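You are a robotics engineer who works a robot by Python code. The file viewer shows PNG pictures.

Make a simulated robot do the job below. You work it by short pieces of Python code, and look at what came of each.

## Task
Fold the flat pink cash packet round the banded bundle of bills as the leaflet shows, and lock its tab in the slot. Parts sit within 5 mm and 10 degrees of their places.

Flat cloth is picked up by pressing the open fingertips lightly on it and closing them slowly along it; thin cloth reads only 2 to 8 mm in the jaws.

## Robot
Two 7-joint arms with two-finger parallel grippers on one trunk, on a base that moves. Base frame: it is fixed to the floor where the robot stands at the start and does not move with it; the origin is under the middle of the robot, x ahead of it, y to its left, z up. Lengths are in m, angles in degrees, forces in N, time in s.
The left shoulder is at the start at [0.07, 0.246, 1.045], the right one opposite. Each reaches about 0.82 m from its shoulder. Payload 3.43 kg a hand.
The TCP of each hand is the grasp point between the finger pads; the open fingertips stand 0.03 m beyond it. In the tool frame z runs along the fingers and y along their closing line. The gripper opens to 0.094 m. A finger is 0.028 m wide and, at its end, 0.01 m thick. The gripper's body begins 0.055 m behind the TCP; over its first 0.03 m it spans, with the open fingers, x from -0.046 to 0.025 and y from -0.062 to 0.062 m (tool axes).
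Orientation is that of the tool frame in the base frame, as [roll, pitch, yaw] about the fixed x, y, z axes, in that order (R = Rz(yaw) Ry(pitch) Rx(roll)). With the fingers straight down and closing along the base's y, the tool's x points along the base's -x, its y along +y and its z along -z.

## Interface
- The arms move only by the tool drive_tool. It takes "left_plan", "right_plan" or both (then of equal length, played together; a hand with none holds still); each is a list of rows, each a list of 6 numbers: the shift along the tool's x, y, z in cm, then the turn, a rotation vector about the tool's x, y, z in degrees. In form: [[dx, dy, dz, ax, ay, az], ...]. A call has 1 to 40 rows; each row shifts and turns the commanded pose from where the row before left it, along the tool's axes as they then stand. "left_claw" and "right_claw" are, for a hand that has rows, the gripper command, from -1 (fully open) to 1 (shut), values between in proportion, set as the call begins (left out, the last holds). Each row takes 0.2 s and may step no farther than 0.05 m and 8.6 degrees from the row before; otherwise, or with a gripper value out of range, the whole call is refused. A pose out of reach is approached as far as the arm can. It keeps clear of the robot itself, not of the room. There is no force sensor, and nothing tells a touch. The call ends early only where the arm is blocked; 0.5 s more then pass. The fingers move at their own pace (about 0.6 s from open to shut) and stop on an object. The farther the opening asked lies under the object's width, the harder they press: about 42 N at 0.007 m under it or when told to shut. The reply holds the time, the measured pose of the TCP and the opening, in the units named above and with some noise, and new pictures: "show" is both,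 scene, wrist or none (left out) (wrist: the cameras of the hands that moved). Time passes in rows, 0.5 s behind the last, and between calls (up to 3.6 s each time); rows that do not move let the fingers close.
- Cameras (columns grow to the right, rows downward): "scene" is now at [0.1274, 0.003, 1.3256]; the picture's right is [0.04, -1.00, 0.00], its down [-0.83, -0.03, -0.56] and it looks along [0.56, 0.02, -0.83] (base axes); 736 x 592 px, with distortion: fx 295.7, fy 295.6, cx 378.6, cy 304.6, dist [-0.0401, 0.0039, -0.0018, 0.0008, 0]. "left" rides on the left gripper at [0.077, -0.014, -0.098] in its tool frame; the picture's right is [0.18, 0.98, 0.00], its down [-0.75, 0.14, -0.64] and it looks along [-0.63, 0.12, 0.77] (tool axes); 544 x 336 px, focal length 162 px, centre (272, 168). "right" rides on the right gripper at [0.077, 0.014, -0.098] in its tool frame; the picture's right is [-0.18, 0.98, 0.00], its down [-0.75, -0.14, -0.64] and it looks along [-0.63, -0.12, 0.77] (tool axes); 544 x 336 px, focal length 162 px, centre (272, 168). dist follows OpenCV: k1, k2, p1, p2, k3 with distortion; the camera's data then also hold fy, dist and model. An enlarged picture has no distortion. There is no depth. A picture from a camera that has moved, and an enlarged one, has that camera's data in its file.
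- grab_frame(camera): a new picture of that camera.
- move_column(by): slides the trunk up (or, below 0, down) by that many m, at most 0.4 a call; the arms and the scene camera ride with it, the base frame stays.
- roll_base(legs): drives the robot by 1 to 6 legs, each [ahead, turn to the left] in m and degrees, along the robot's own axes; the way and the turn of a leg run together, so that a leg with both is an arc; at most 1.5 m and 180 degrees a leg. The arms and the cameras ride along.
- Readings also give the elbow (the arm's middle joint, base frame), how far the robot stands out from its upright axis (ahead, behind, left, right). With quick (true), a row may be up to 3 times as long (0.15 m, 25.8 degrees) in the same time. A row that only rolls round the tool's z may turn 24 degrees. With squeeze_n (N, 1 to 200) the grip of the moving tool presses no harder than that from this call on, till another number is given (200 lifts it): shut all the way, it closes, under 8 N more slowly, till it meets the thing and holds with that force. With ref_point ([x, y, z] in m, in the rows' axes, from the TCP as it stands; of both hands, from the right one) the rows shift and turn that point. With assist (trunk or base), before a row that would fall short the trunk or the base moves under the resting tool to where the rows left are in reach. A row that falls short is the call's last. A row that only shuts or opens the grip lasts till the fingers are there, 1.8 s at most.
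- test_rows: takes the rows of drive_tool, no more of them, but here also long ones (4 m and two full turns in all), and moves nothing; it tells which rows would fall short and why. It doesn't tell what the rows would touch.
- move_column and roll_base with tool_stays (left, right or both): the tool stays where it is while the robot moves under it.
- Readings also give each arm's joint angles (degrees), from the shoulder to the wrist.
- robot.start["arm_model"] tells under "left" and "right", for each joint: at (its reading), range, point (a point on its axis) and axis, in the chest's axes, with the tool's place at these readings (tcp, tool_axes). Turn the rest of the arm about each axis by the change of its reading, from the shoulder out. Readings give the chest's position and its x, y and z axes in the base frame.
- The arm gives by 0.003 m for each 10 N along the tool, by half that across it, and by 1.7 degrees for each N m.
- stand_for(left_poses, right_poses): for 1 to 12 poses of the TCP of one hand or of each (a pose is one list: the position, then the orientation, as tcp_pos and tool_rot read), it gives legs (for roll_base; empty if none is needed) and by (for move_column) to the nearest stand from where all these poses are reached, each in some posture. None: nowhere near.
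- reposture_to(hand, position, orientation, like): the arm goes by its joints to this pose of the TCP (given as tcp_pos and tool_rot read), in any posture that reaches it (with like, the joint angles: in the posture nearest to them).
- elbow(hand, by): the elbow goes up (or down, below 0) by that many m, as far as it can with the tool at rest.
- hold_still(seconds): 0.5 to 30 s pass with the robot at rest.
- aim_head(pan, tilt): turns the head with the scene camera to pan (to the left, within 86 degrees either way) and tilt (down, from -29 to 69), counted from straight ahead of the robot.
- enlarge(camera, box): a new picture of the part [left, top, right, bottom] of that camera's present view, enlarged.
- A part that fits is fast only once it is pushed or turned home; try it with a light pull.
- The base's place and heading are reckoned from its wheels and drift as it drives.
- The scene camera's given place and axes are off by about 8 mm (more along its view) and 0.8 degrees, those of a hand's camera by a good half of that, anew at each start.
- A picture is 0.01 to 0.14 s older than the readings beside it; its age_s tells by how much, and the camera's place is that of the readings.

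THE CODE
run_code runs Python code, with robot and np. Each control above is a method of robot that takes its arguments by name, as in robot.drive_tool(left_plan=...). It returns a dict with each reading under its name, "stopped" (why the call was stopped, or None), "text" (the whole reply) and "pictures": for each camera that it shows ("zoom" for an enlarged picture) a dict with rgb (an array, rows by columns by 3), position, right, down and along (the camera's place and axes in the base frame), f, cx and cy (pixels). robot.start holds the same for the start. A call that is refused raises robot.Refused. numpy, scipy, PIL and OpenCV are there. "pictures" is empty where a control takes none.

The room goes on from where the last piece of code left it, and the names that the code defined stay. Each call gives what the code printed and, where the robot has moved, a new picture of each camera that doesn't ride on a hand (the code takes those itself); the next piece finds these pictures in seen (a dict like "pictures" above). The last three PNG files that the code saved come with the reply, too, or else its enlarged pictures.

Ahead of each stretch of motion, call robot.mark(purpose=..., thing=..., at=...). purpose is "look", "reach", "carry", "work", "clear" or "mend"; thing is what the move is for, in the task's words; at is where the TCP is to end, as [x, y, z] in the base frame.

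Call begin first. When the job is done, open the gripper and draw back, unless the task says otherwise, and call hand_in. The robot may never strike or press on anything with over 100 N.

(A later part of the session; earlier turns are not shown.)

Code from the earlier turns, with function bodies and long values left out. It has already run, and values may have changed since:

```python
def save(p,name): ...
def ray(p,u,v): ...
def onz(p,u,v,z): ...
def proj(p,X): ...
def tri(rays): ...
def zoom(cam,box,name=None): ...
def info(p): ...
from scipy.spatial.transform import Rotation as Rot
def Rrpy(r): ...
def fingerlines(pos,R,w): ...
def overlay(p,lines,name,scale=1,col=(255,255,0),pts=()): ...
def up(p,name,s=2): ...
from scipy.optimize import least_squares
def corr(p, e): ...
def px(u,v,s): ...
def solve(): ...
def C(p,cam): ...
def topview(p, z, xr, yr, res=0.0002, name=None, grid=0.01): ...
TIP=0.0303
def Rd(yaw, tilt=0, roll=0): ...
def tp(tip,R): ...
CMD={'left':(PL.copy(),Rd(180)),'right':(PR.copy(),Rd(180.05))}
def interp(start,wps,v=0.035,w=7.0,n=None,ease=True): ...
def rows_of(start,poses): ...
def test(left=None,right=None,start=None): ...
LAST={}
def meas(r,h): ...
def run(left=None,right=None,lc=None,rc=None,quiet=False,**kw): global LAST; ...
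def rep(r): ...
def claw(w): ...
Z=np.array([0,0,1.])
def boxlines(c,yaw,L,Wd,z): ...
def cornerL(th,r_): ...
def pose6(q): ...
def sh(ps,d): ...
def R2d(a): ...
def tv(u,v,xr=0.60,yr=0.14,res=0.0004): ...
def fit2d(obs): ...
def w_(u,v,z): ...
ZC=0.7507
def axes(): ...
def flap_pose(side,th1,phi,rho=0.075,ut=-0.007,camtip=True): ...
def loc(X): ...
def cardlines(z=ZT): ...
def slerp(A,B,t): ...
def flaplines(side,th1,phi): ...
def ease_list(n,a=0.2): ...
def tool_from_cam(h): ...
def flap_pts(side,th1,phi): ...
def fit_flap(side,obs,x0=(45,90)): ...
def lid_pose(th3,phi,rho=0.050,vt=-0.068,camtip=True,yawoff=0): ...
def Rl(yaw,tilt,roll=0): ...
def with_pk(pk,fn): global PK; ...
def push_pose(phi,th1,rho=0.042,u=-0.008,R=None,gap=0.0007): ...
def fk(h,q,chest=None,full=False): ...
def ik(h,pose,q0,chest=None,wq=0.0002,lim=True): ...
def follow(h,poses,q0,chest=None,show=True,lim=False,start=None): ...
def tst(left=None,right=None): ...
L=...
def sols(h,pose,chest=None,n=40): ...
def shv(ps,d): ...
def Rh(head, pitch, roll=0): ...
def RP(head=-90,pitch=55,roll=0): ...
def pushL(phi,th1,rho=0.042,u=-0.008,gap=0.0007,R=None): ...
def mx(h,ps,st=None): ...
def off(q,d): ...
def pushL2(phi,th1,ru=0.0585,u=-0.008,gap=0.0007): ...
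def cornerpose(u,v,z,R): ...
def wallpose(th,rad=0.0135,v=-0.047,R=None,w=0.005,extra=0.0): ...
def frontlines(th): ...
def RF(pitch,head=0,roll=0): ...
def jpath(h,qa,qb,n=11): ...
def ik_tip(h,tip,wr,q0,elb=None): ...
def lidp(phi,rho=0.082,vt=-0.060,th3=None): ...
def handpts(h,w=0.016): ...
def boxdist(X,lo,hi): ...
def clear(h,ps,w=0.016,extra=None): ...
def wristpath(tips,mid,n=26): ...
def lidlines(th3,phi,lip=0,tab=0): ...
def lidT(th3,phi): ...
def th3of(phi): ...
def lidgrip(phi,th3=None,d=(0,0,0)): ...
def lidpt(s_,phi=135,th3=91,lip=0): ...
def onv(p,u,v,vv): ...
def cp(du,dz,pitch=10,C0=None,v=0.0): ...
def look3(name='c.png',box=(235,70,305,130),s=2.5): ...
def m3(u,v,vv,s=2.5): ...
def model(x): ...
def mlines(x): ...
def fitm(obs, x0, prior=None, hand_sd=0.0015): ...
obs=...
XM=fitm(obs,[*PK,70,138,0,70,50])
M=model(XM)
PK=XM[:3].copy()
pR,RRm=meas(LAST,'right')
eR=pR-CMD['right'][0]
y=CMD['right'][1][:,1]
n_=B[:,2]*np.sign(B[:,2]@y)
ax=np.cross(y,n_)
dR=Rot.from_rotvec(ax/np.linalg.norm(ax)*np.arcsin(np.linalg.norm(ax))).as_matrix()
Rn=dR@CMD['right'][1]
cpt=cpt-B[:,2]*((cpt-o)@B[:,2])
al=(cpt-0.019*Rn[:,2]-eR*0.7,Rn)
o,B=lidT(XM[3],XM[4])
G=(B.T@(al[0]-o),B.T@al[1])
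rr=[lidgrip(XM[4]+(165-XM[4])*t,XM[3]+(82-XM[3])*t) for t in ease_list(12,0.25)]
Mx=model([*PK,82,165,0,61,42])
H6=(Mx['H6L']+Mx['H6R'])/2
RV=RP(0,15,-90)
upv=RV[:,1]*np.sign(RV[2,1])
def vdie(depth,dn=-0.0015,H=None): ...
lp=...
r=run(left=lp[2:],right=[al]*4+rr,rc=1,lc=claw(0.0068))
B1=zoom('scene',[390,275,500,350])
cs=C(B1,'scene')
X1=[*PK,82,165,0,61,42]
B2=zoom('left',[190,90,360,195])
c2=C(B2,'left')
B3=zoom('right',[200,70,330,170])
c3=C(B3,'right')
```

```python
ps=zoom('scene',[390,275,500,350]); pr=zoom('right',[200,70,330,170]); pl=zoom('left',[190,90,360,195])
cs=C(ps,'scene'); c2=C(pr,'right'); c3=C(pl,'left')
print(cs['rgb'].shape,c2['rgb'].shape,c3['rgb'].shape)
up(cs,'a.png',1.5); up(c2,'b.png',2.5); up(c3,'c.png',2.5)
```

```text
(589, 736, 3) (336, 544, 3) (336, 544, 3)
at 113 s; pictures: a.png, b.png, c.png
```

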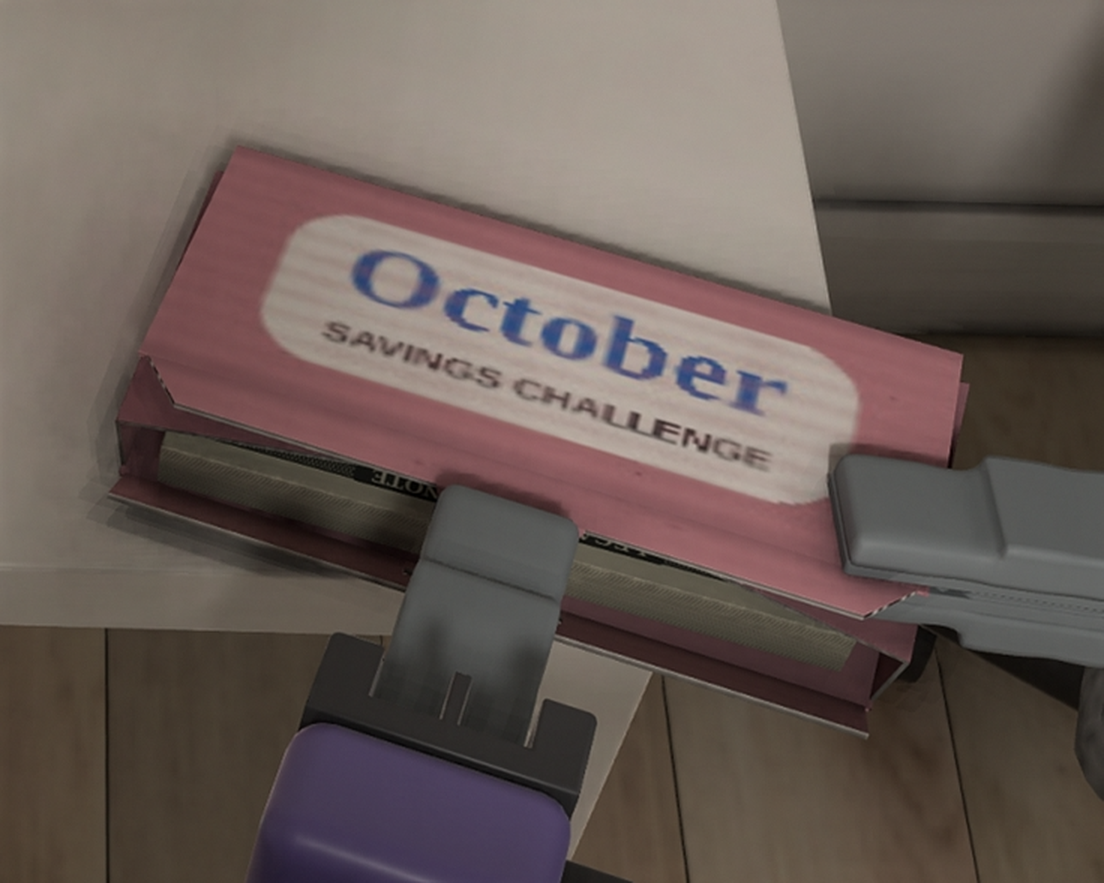

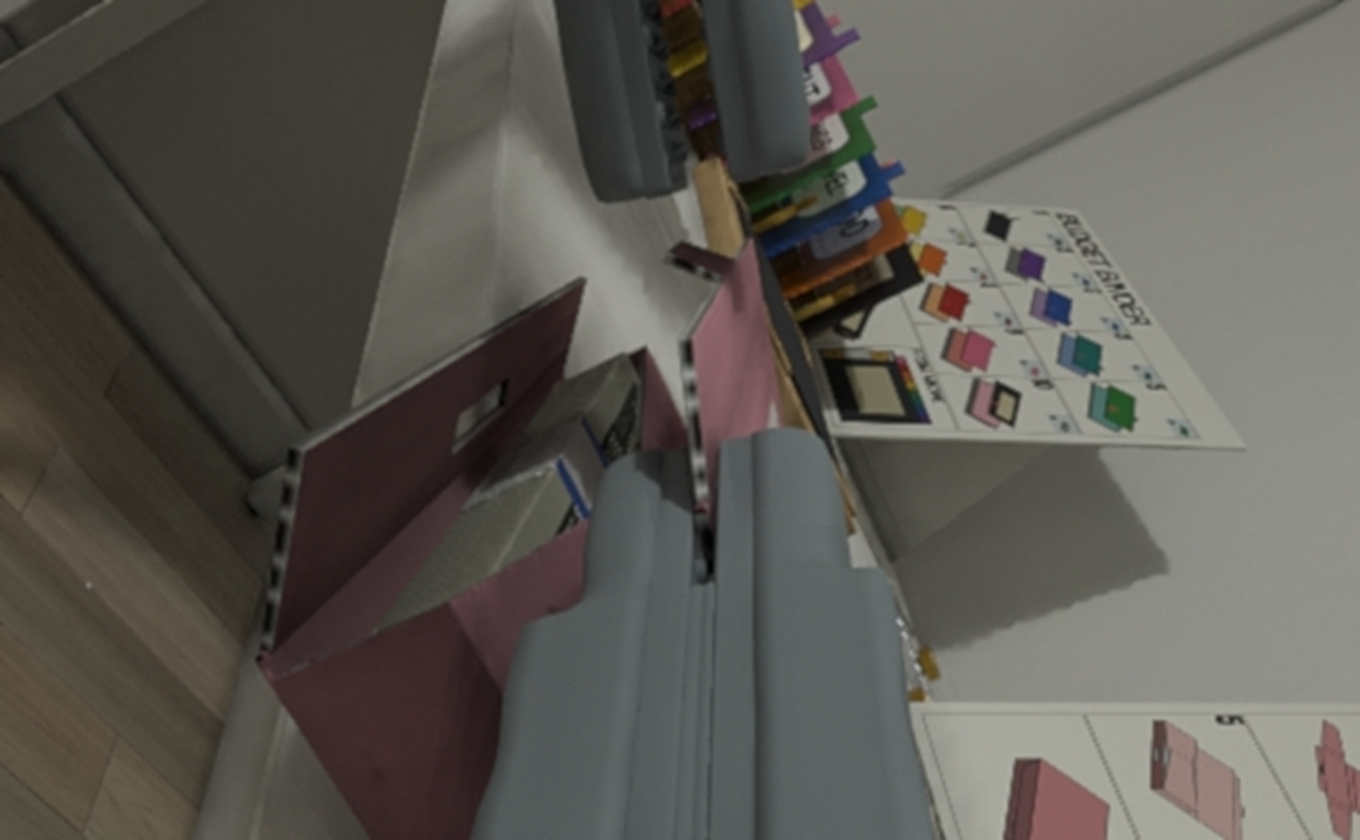

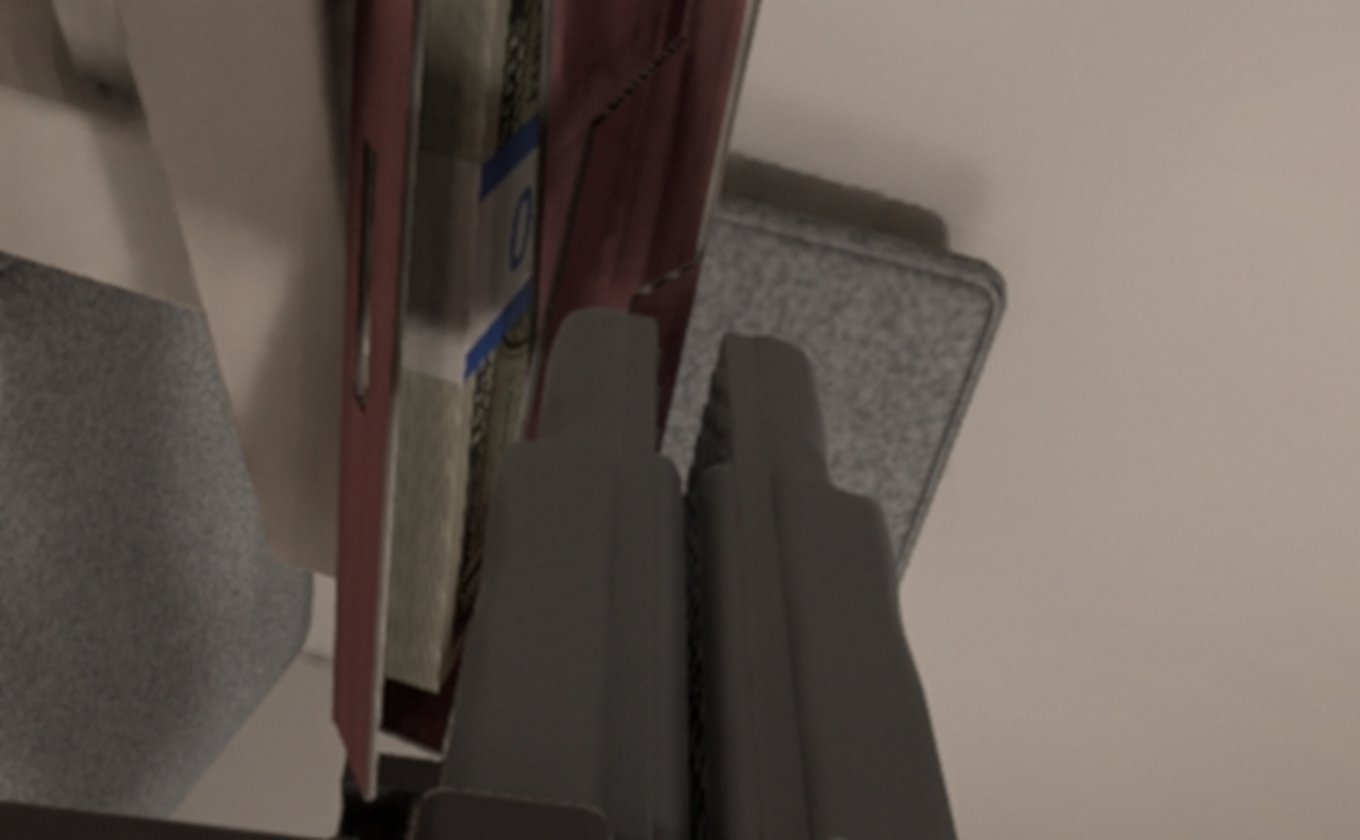

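```python
obs=[(n,cs,*px(u,v,1.5)) for n,u,v in [('H4L',239,147),('H4R',964,355),('H5L',139,353),('lipL',175,406),('lipR',864,617),('H5R',931,591),('wallL',109,496),('wallR',867,737),('FR',870,706)]]
obs+=[(n,c2,*px(u,v,2.5)) for n,u,v in [('wallR',292,448),('wallL',583,279),('FR',262,655),('lipR',687,342),('lipL',751,238),('tabR',668,259),('H6R',722,280),('H5R',703,515)]]
obs+=[(n,c3,*px(u,v,2.5)) for n,u,v in [('wallL',370,797),('FL',333,718),('tabR',635,297),('H6R',697,262),('slotTL',366,408),('slotTR',375,147)]]
x=fitm(obs,[0.388,-0.125,-18.5,82,165,0,61,42])
r=robot.grab_frame(camera='scene'); print(r['text'][:900])
pL,RL=meas(r,'left'); pR,RR=meas(r,'right')
L=mlines(x)+fingerlines(pL,RL,r['left_opening'] if 'left_opening' in r else 0.0056)
overlay(cs,L,'a.png',1.5); overlay(c2,L,'b.png',2.5); overlay(c3,L,'c.png',2.5)
print(r.keys())
```

```text
fit [ 0.3429 -0.118 ] [ -8.3   5.7 165.7 154.9  -9.8 201.2] shifts [ 19.2   1.   19.2  -1.  -23.8  30.7 -42.5  21.6  48.6]
res [ -27.5   27.1  -19.4  -12.7   -4.5   35.1    3.7   12.8    4.5  -26.4
    5.3   -5.3    4.5   14.6   13.2  -30.3   18.1    4.8    6.4   21.6
   -8.8  -38.5   -0.2  -33.4    4.6   32.4  -13.6  -14.5    3.3   30.8
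   -1.7   15.3    8.    -1.4    5.2 -113.     4.4  -70.2    1.7   71.8
   -2.5   91.5    7.5   36.5    8.7  127.2]
taken
Traceback (most recent call last):
  File "code86", line 7, in <module>
    pL,RL=meas(r,'left'); pR,RR=meas(r,'right')
          ~~~~^^^^^^^^^^
  File "code15", line 38, in meas
    def meas(r,h): return np.array(r[h+'_tcp_pos']),Rrpy(r[h+'_tool_rot'])
                                   ~^^^^^^^^^^^^^^
KeyError: 'left_tcp_pos'
at 113 s; pictures: none, as the robot has not moved
```

```python
obs=obs[:17]+[(n,c3,*px(u,v,2.5)) for n,u,v in [('wallR',370,797),('FR',333,718),('tabL',635,297),('H6L',697,262),('slotTR',366,408),('slotTL',375,147)]]
x=fitm(obs,[0.388,-0.125,-18.5,82,165,0,61,42])
pL,RL=meas(LAST,'left'); pR,RR=meas(LAST,'right')
print(LAST.keys())
L=mlines(x)+fingerlines(pL,RL,0.0056)
overlay(cs,L,'a.png',1.5); overlay(c2,L,'b.png',2.5); overlay(c3,L,'c.png',2.5)
M=model(x)
for n in ['H6L','H6R','tabL','tabR','H5R','lipR']:
    print(n,M[n].round(4),(RL.T@(M[n]-pL)*1000).round(1))
```

```text
fit [ 0.388  -0.1246] [-18.5  79.  164.8   0.2  60.6  40.5] shifts [ 0.  -0.3 -0.5 -0.3  0.7 -0.2  0.2 -0.1 -1.2]
res [-0.8 -0.2 -0.4  0.1  0.1 -0.5  0.  -0.7  0.2 -0.2 -0.5  0.6 -0.3  0.1
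  0.5 -0.1  0.9  0.7  0.3  0.2  0.1 -0.3 -0.   1.1 -0.  -0.4 -0.3  0.1
 -0.3 -0.5  0.2  0.4  0.2 -0.4 -1.1 -0.2  0.3  0.4 -0.4 -0.6  0.4 -1.
  0.2  1.3  0.9  0.2]
dict_keys(['stopped', 'text', 'time', 'left_tcp_pos', 'left_tool_rot', 'left_width', 'left_joint angles', 'left_elbow', 'right_tcp_pos', 'right_tool_rot', 'right_width', 'right_joint angles', 'right_elbow', "left joints allow a turn about the tool's z of", "right joints allow a turn about the tool's z of", 'trunk travel left (down, up)', 'robot x, y, heading', 'stands out', 'chest position', 'chest axes', 'head pan, tilt', 'pictures'])
H6L [ 0.3478 -0.0943  0.7972] [16.7  0.8 40.8]
H6R [ 0.3377 -0.1246  0.7972] [-15.3   0.9  40.8]
tabL [ 0.3412 -0.0963  0.7915] [12.6 -6.2 36.9]
tabR [ 0.3336 -0.119   0.7915] [-11.4  -6.1  36.9]
H5R [ 0.3274 -0.195   0.7938] [-85.4   1.1  53.7]
lipR [ 0.3193 -0.1796  0.7972] [-73.3   1.1  40.8]
at 113 s; pictures: a.png, b.png, c.png
```

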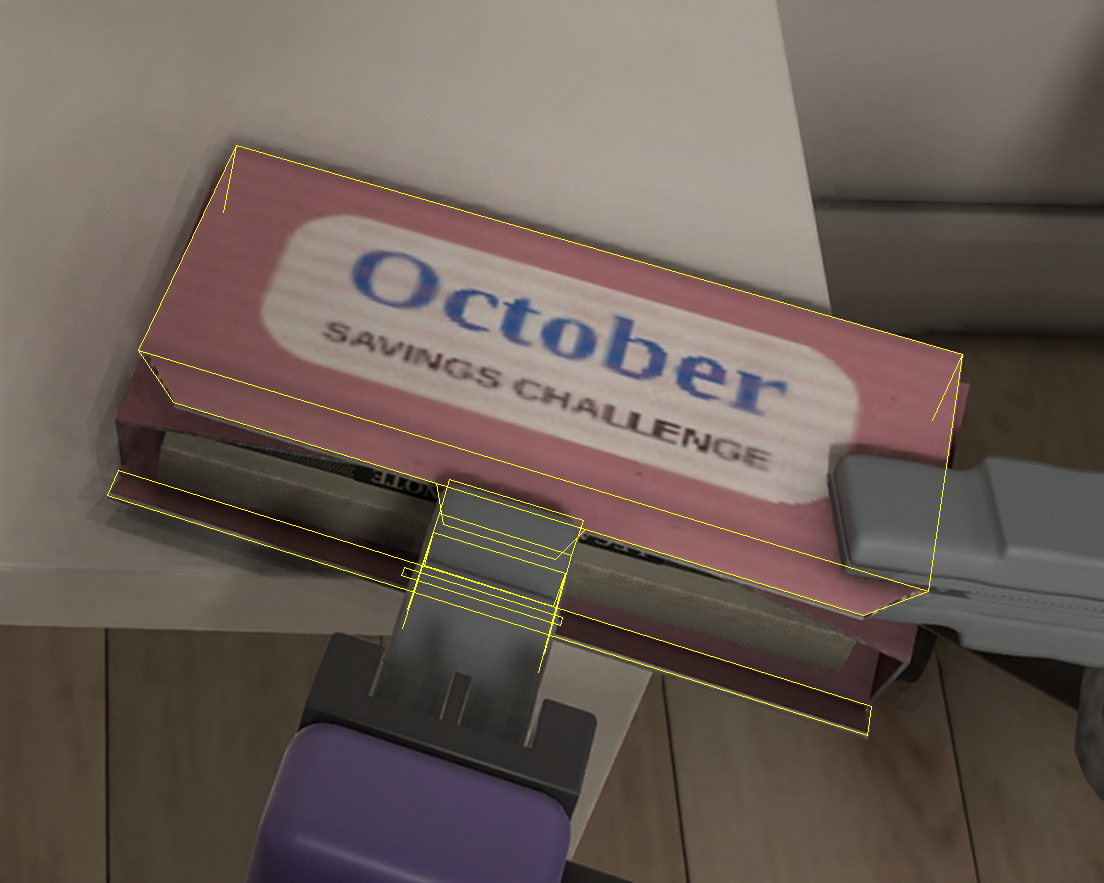

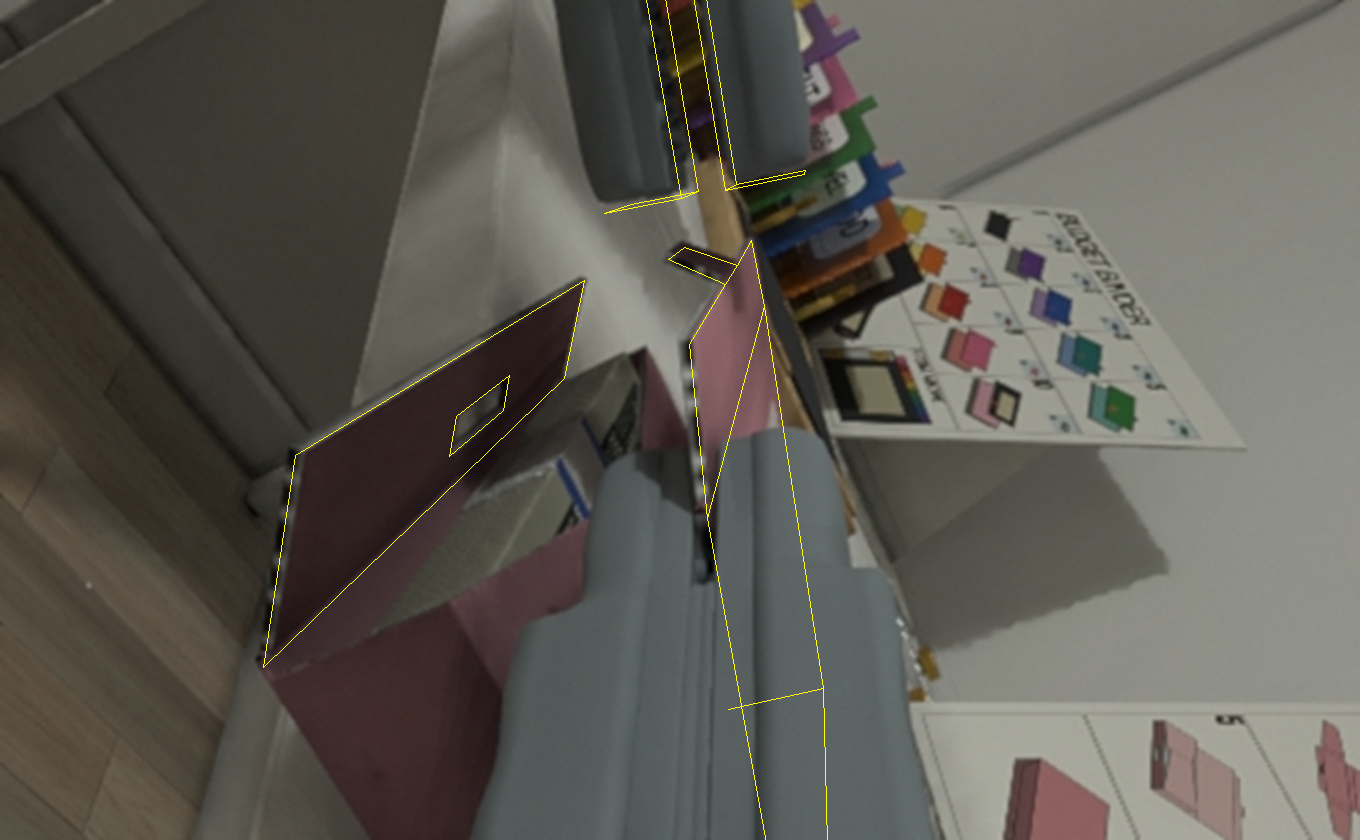

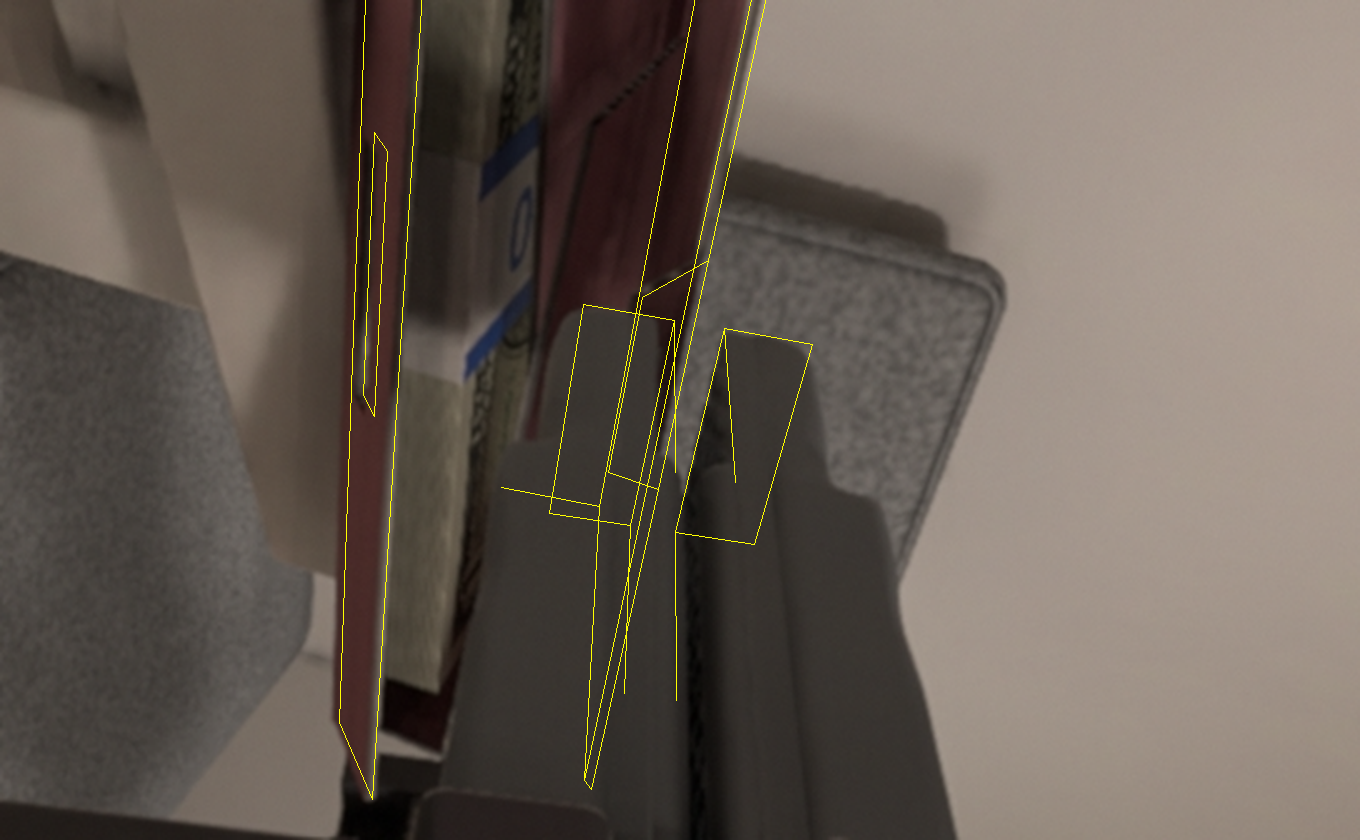

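```python
PK=np.array(x[:3]); XM=x.copy()
H6=(M['H6L']+M['H6R'])/2
p0,R0=CMD['left']
print('cmd-meas',(RL.T@(p0-pL)*1000).round(1))
goal=(p0+R0@np.array([0.0005,-0.0004,0.0185]),R0)
robot.mark(purpose='work',thing='tab of the cash packet',at=goal[0].round(4).tolist())
ps_=interp(CMD['left'],[goal],n=9)
r=run(left=ps_)
def look3(sb=[390,275,500,350],rb=[200,70,330,170],lb=[190,90,360,195]):
    global cs,c2,c3
    cs=C(zoom('scene',sb),'scene'); c2=C(zoom('right',rb),'right'); c3=C(zoom('left',lb),'left')
    up(cs,'a.png',1.5); up(c2,'b.png',2.5); up(c3,'c.png',2.5)
look3()
```

```text
cmd-meas [0.3 0.2 0.1]
left tip [ 0.3491 -0.1125  0.7942] err mm [-0.9 -0.8  0.1] deg [ 0.3 -0.2 -0. ] w 0.0057 q [82.5, 4.6, 60.9, 112.4, -149.2, -108.1, 58.8]
right tip [ 0.3453 -0.1776  0.7907] err mm [ 1.7 -1.5 -1.8] deg [ 0.1 -0.1  0. ] w 0.0006 q [67.1, 67.2, 73.1, 91.7, 35.5, -76.8, -8.2]
t 115.3 chest [-0.1104, 0.0001, 1.0469]
at 115 s; pictures: scene, a.png, b.png, c.png
```

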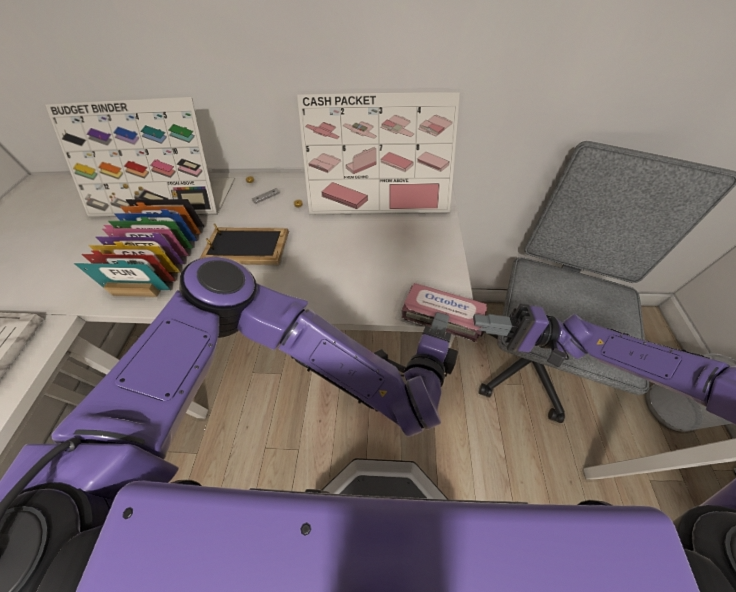

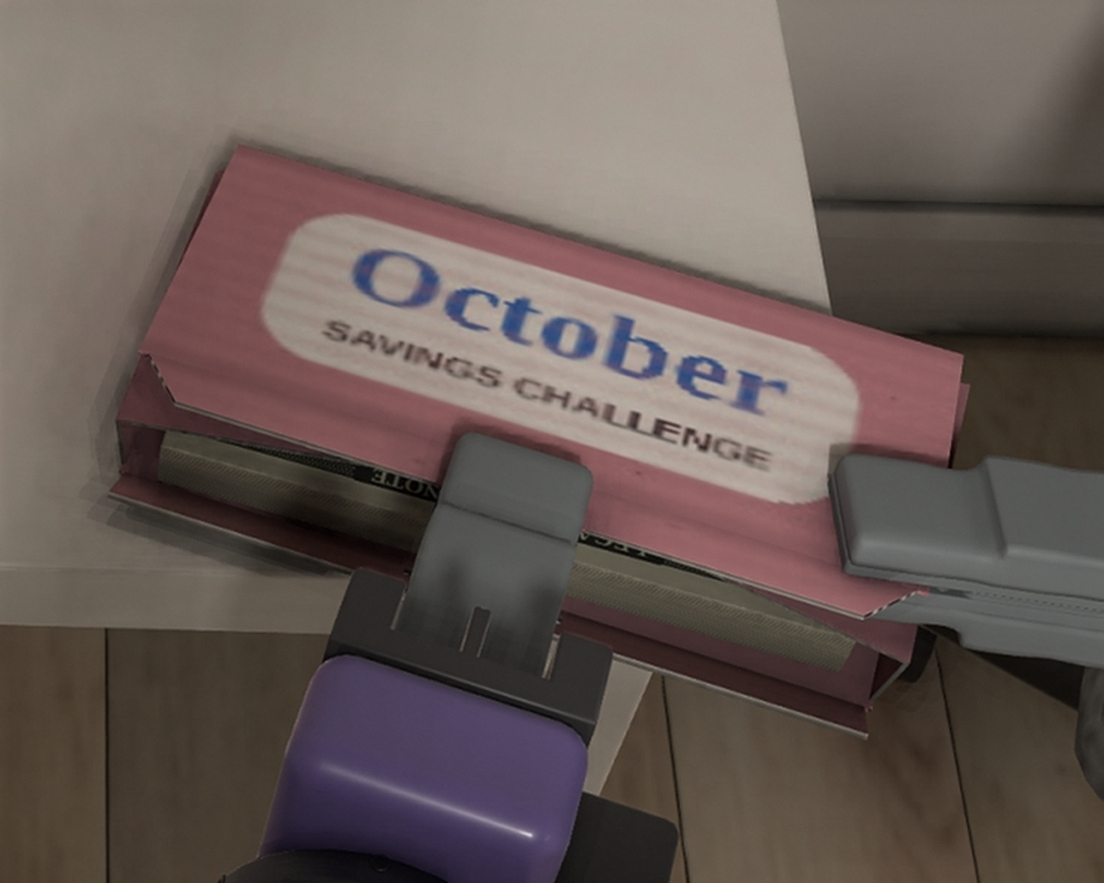

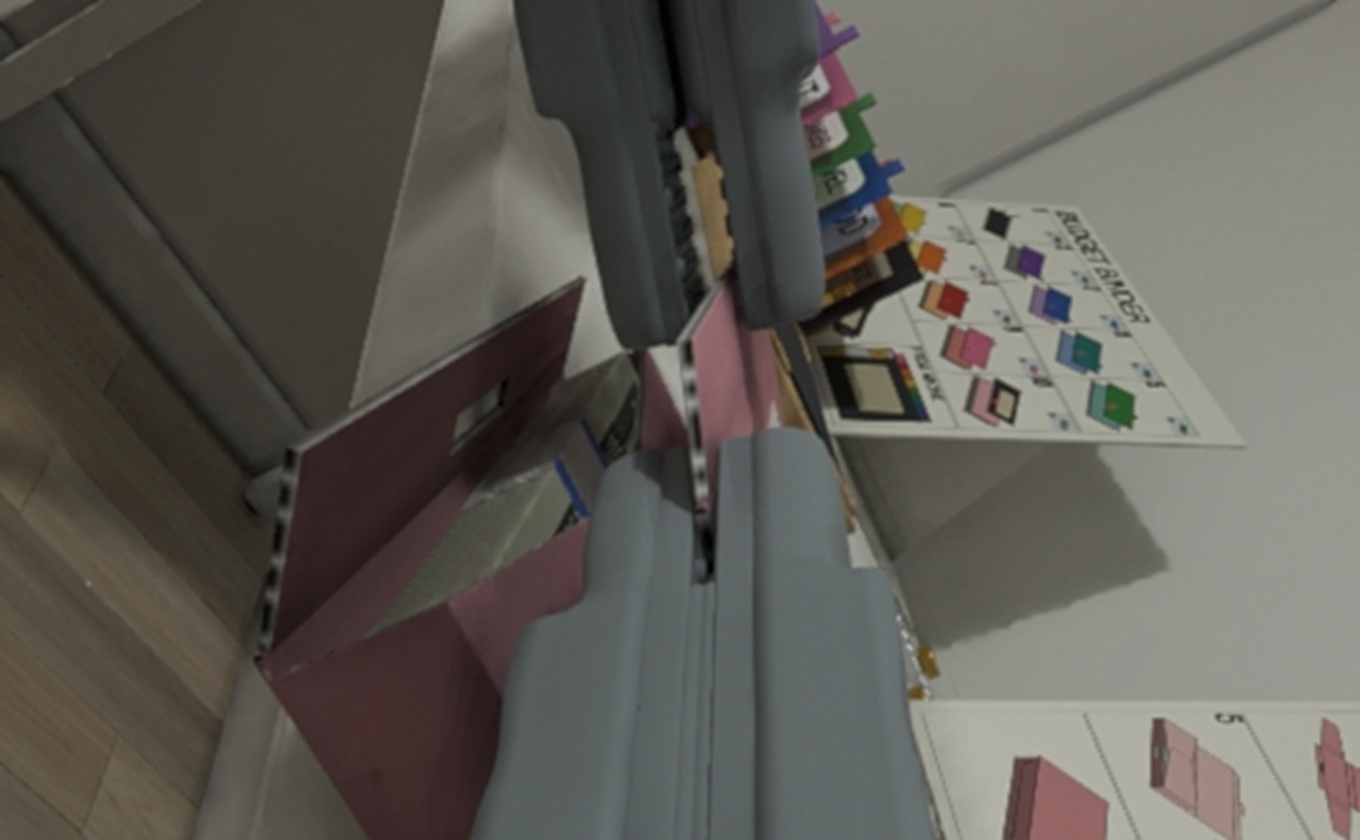

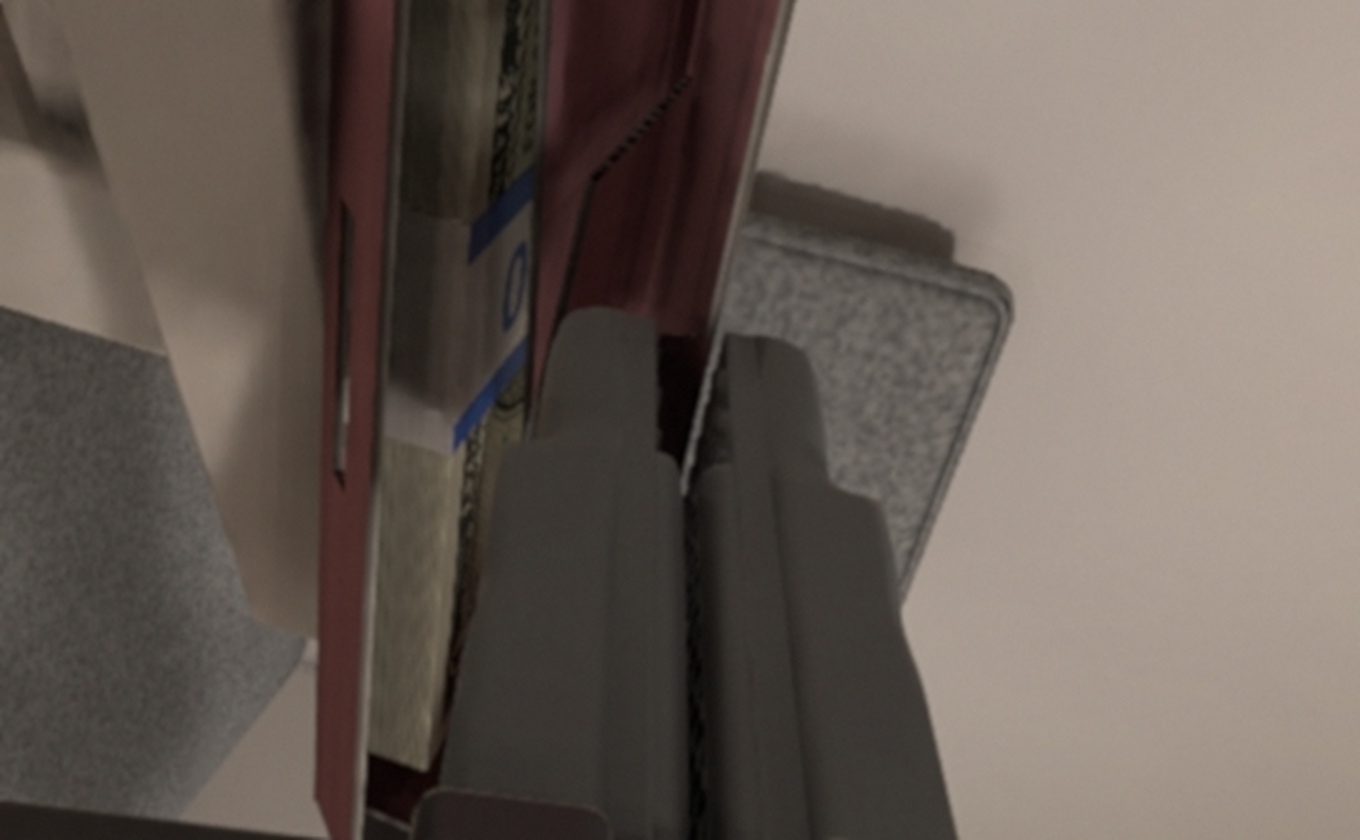

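```python
p0,R0=CMD['left']
goal=(p0+R0@np.array([0,0.0004,0.0]),R0)
robot.mark(purpose='work',thing='tab of the cash packet',at=goal[0].round(4).tolist())
r=run(left=[goal]*3,lc=claw(0.0),squeeze_n=12)
look3()
```

```text
left tip [ 0.3495 -0.1126  0.7943] err mm [-0.6 -0.9 -0.2] deg [ 0.2 -0.2  0.1] w 0.0016 q [82.4, 4.5, 61.0, 112.3, -149.2, -108.1, 58.8]
right tip [ 0.3449 -0.1775  0.7903] err mm [ 1.3 -1.4 -2.2] deg [ 0.  -0.2  0.1] w 0.0006 q [67.1, 67.1, 73.0, 91.6, 35.4, -76.9, -8.2]
t 116.3 chest [-0.1104, 0.0001, 1.0469]
at 116 s; pictures: scene, a.png, b.png, c.png
```

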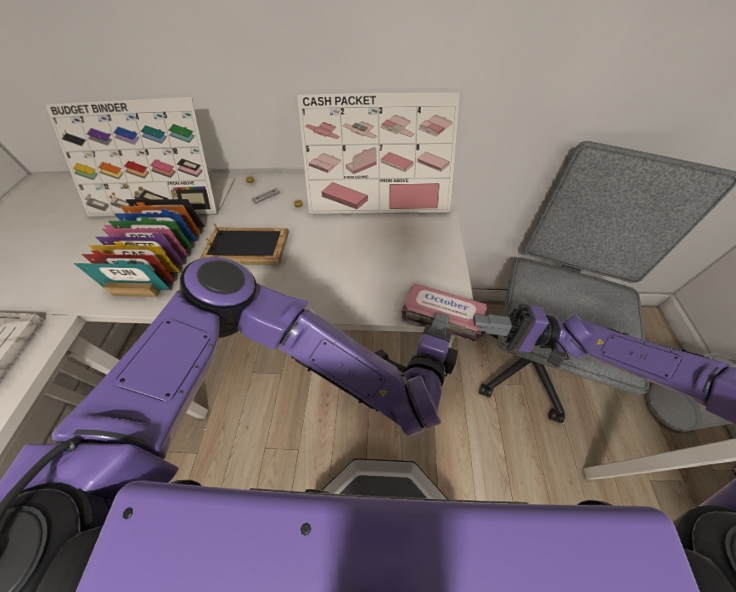

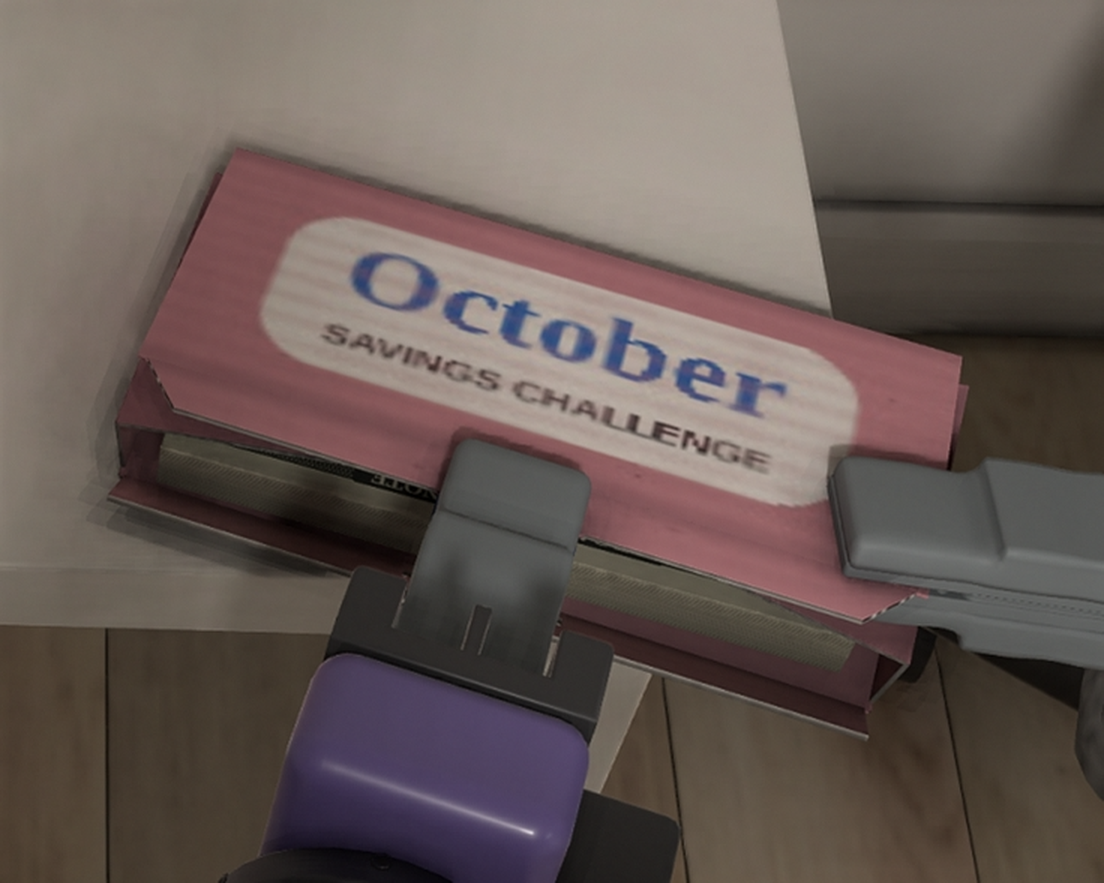

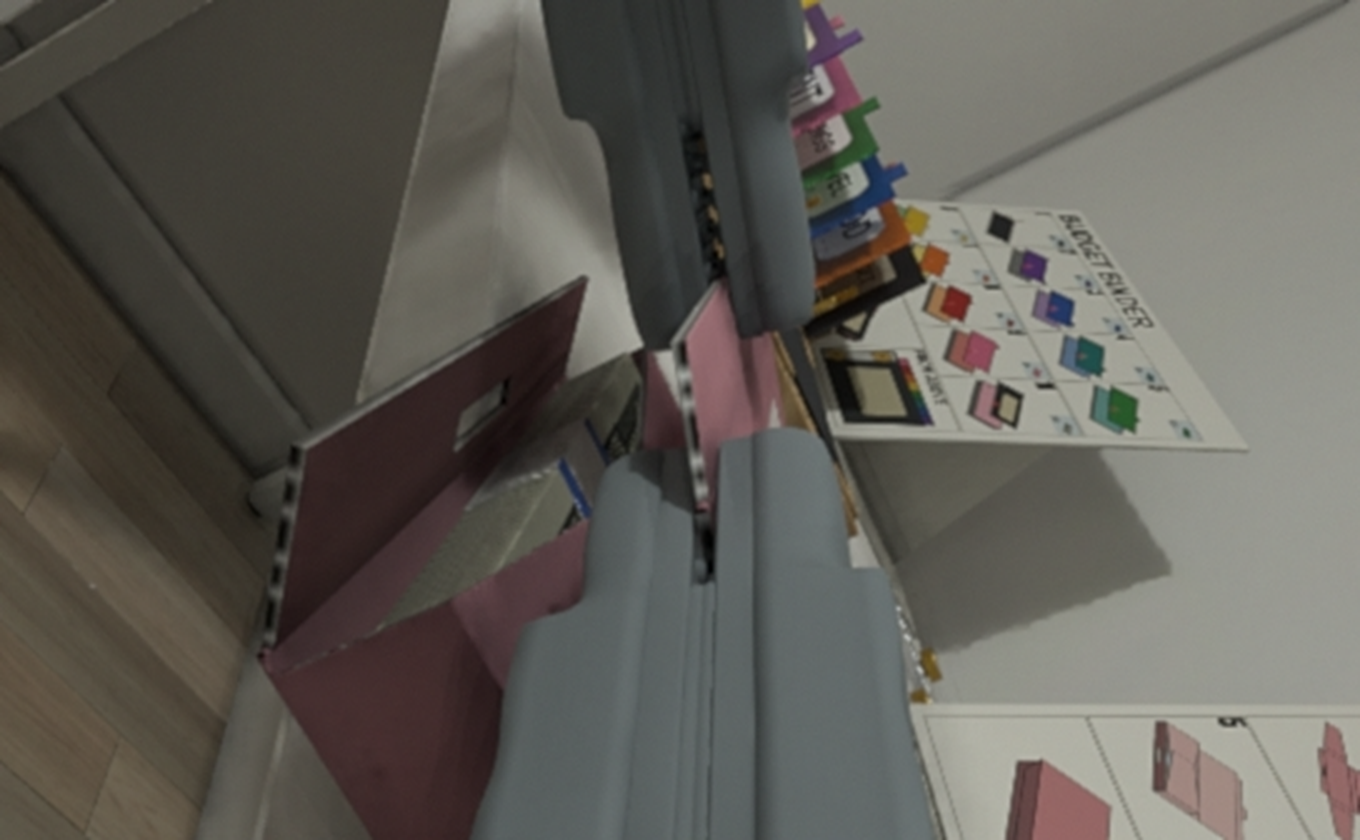

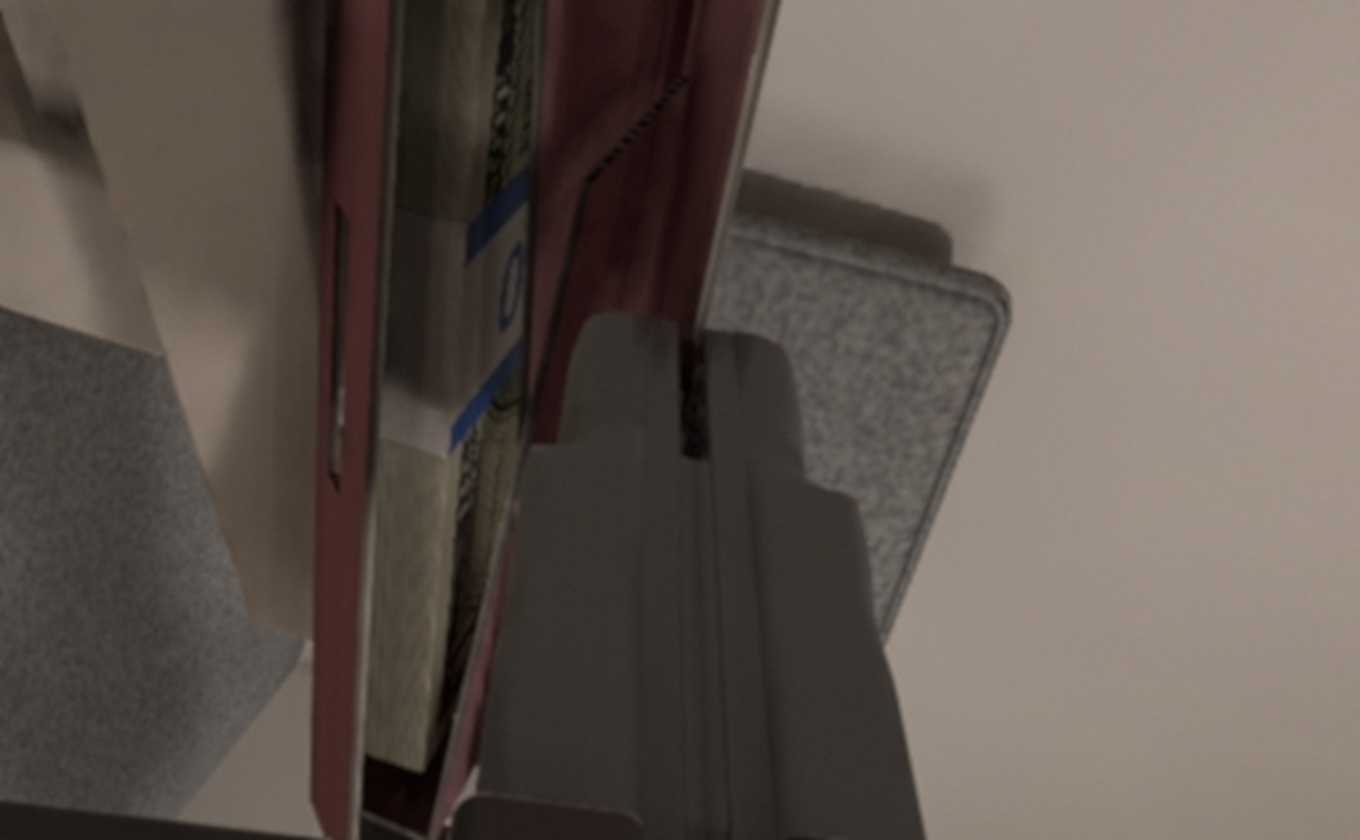

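```python
for uv in [(776,0),(803,155),(831,315),(0,563),(300,570)]:
    print(uv,onz(cs,*px(*uv,1.5),0.75).round(4))
obs=[(n,cs,*px(u,v,1.5)) for n,u,v in [('H4L',237,150),('H4R',962,357),('H5L',139,357),('lipL',173,411),('lipR',864,622),('H5R',930,594),('wallL',108,497),('wallR',867,739),('FR',870,708)]]
obs+=[(n,c2,*px(u,v,2.5)) for n,u,v in [('wallR',295,446),('wallL',586,277),('FR',264,655),('lipR',677,342),('H5R',703,515)]]
x=fitm(obs,XM,prior=[.02,.02,10,30,30,30,1,30]); XM=x.copy(); PK=np.array(x[:3])
U,V=axes()
pR,RR=meas(LAST,'right'); p0,R0=CMD['right']
RS=RP(90,0,0)
a0=(p0,R0)
a1=(p0+R0[:,1]*0.0065,R0)
a2=(a1[0]-R0[:,2]*0.032,R0)
zt=0.7507+0.004-0.014
a3=tp(w_(-0.020,-0.112,0.772),slerp(R0,RS,0.45))
a4=tp(w_(-0.003,-0.104,zt+0.002),RS)
a5=tp(w_(-0.003,-0.071,zt),RS)
P1=[a0]+interp(a0,[a1],n=2,ease=False)+interp(a1,[a2],n=4,ease=False)
P2=interp(a2,[a3,a4,a5],v=0.025,w=8.0)
print(len(P1),len(P2),mx('right',P1+P2))
print(tst(right=P1+P2))
print(clear('right',P2,0.094))
print([ (np.array(loc(p+R[:,2]*TIP))*1000).round(0).tolist() for p,R in P1+P2])
```

```text
(776, 0) [ 0.5269 -0.199   0.75  ]
(803, 155) [ 0.4764 -0.1993  0.75  ]
(831, 315) [ 0.428  -0.1996  0.75  ]
(0, 563) [ 0.3525 -0.0031  0.75  ]
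(300, 570) [ 0.3531 -0.0708  0.75  ]
fit [ 0.3873 -0.1244] [-18.4  78.6 165.    3.7  60.6  40.8] shifts [ 0.1 -0.2 -0.5 -0.1  0.5 -0.1]
res [-0.4 -0.7  0.1 -0.2 -0.2 -0.7  0.2 -0.2 -0.5  0.1 -0.5  0.5 -0.2  0.5
  0.5 -0.2  0.8  0.7  0.3  0.2 -0.1 -0.3 -0.1  0.7 -0.  -0.2 -0.  -0.3]
7 16 (np.float64(1.53), np.float64(6.77))
every row is in reach
[[11. 16. 23. 31. 39. 44. 48. 46. 40. 38. 37. 37. 36. 22.  9.  5.]
 [ 4.  8. 14. 19. 23. 26. 25. 20. 19. 18. 18. 16. 14.  0.  0.  0.]
 [57. 61. 68. 72. 63. 54. 45. 36. 27. 21. 19. 18. 17.  3.  3.  3.]]
[[-25.0, -63.0, 792.0], [-24.0, -63.0, 796.0], [-24.0, -63.0, 799.0], [-22.0, -71.0, 798.0], [-20.0, -78.0, 798.0], [-18.0, -86.0, 797.0], [-16.0, -94.0, 797.0], [-17.0, -95.0, 796.0], [-18.0, -98.0, 794.0], [-19.0, -102.0, 790.0], [-20.0, -106.0, 785.0], [-20.0, -110.0, 780.0], [-20.0, -112.0, 775.0], [-20.0, -112.0, 770.0], [-18.0, -112.0, 765.0], [-16.0, -111.0, 759.0], [-13.0, -109.0, 754.0], [-10.0, -108.0, 749.0], [-6.0, -106.0, 745.0], [-3.0, -103.0, 742.0], [-2.0, -88.0, 741.0], [-3.0, -75.0, 741.0], [-3.0, -71.0, 741.0]]
at 116 s; pictures: scene
```

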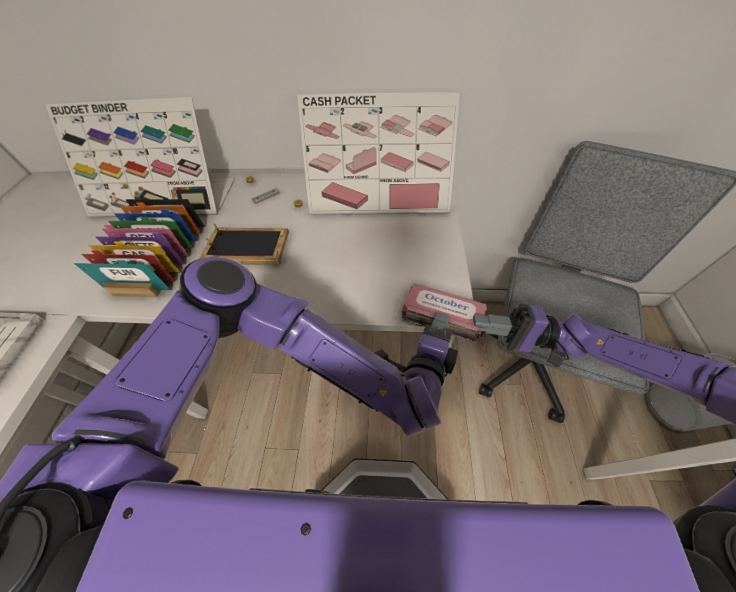

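```python
a2=(a1[0]-R0[:,2]*0.038,R0)
P1=[a0]+interp(a0,[a1],n=2,ease=False)+interp(a1,[a2],n=4,ease=False)
robot.mark(purpose='clear',thing='lid of the cash packet',at=a2[0].round(4).tolist())
r=run(right=P1,rc=claw(0.018),quiet=True)
a3=tp(w_(-0.014,-0.114,0.772),slerp(R0,RS,0.5))
P2=interp(a2,[a3,a4],v=0.025,w=8.0)
print(mx('right',P2),clear('right',P2,0.094))
robot.mark(purpose='reach',thing='front and back walls of the cash packet',at=a5[0].round(4).tolist())
r=run(right=P2,rc=-1)
look3(rb=[170,60,380,230])
```

```text
(np.float64(0.57), np.float64(6.79)) [[15. 19. 26. 32. 37. 42. 46. 48. 44. 41. 40. 38. 37. 37.]
 [ 9. 13. 18. 22. 25. 27. 27. 22. 21. 20. 19. 17. 16. 15.]
 [56. 60. 67. 71. 63. 54. 45. 36. 29. 23. 21. 19. 18. 18.]]
left tip [ 0.3493 -0.1127  0.794 ] err mm [-0.8 -1.  -0.5] deg [ 0.2 -0.2 -0. ] w 0.0016 q [82.8, 4.8, 61.4, 112.8, -148.7, -108.2, 58.5]
right tip [ 0.351  -0.2239  0.7412] err mm [-0.7 -1.9 -1.5] deg [ 0.  -0.2  0. ] w 0.0936 q [70.5, 70.1, 61.1, 91.1, 45.9, -71.3, 52.8]
t 121.8 chest [-0.1121, 0.0007, 1.0431]
at 122 s; pictures: scene, a.png, b.png, c.png
```

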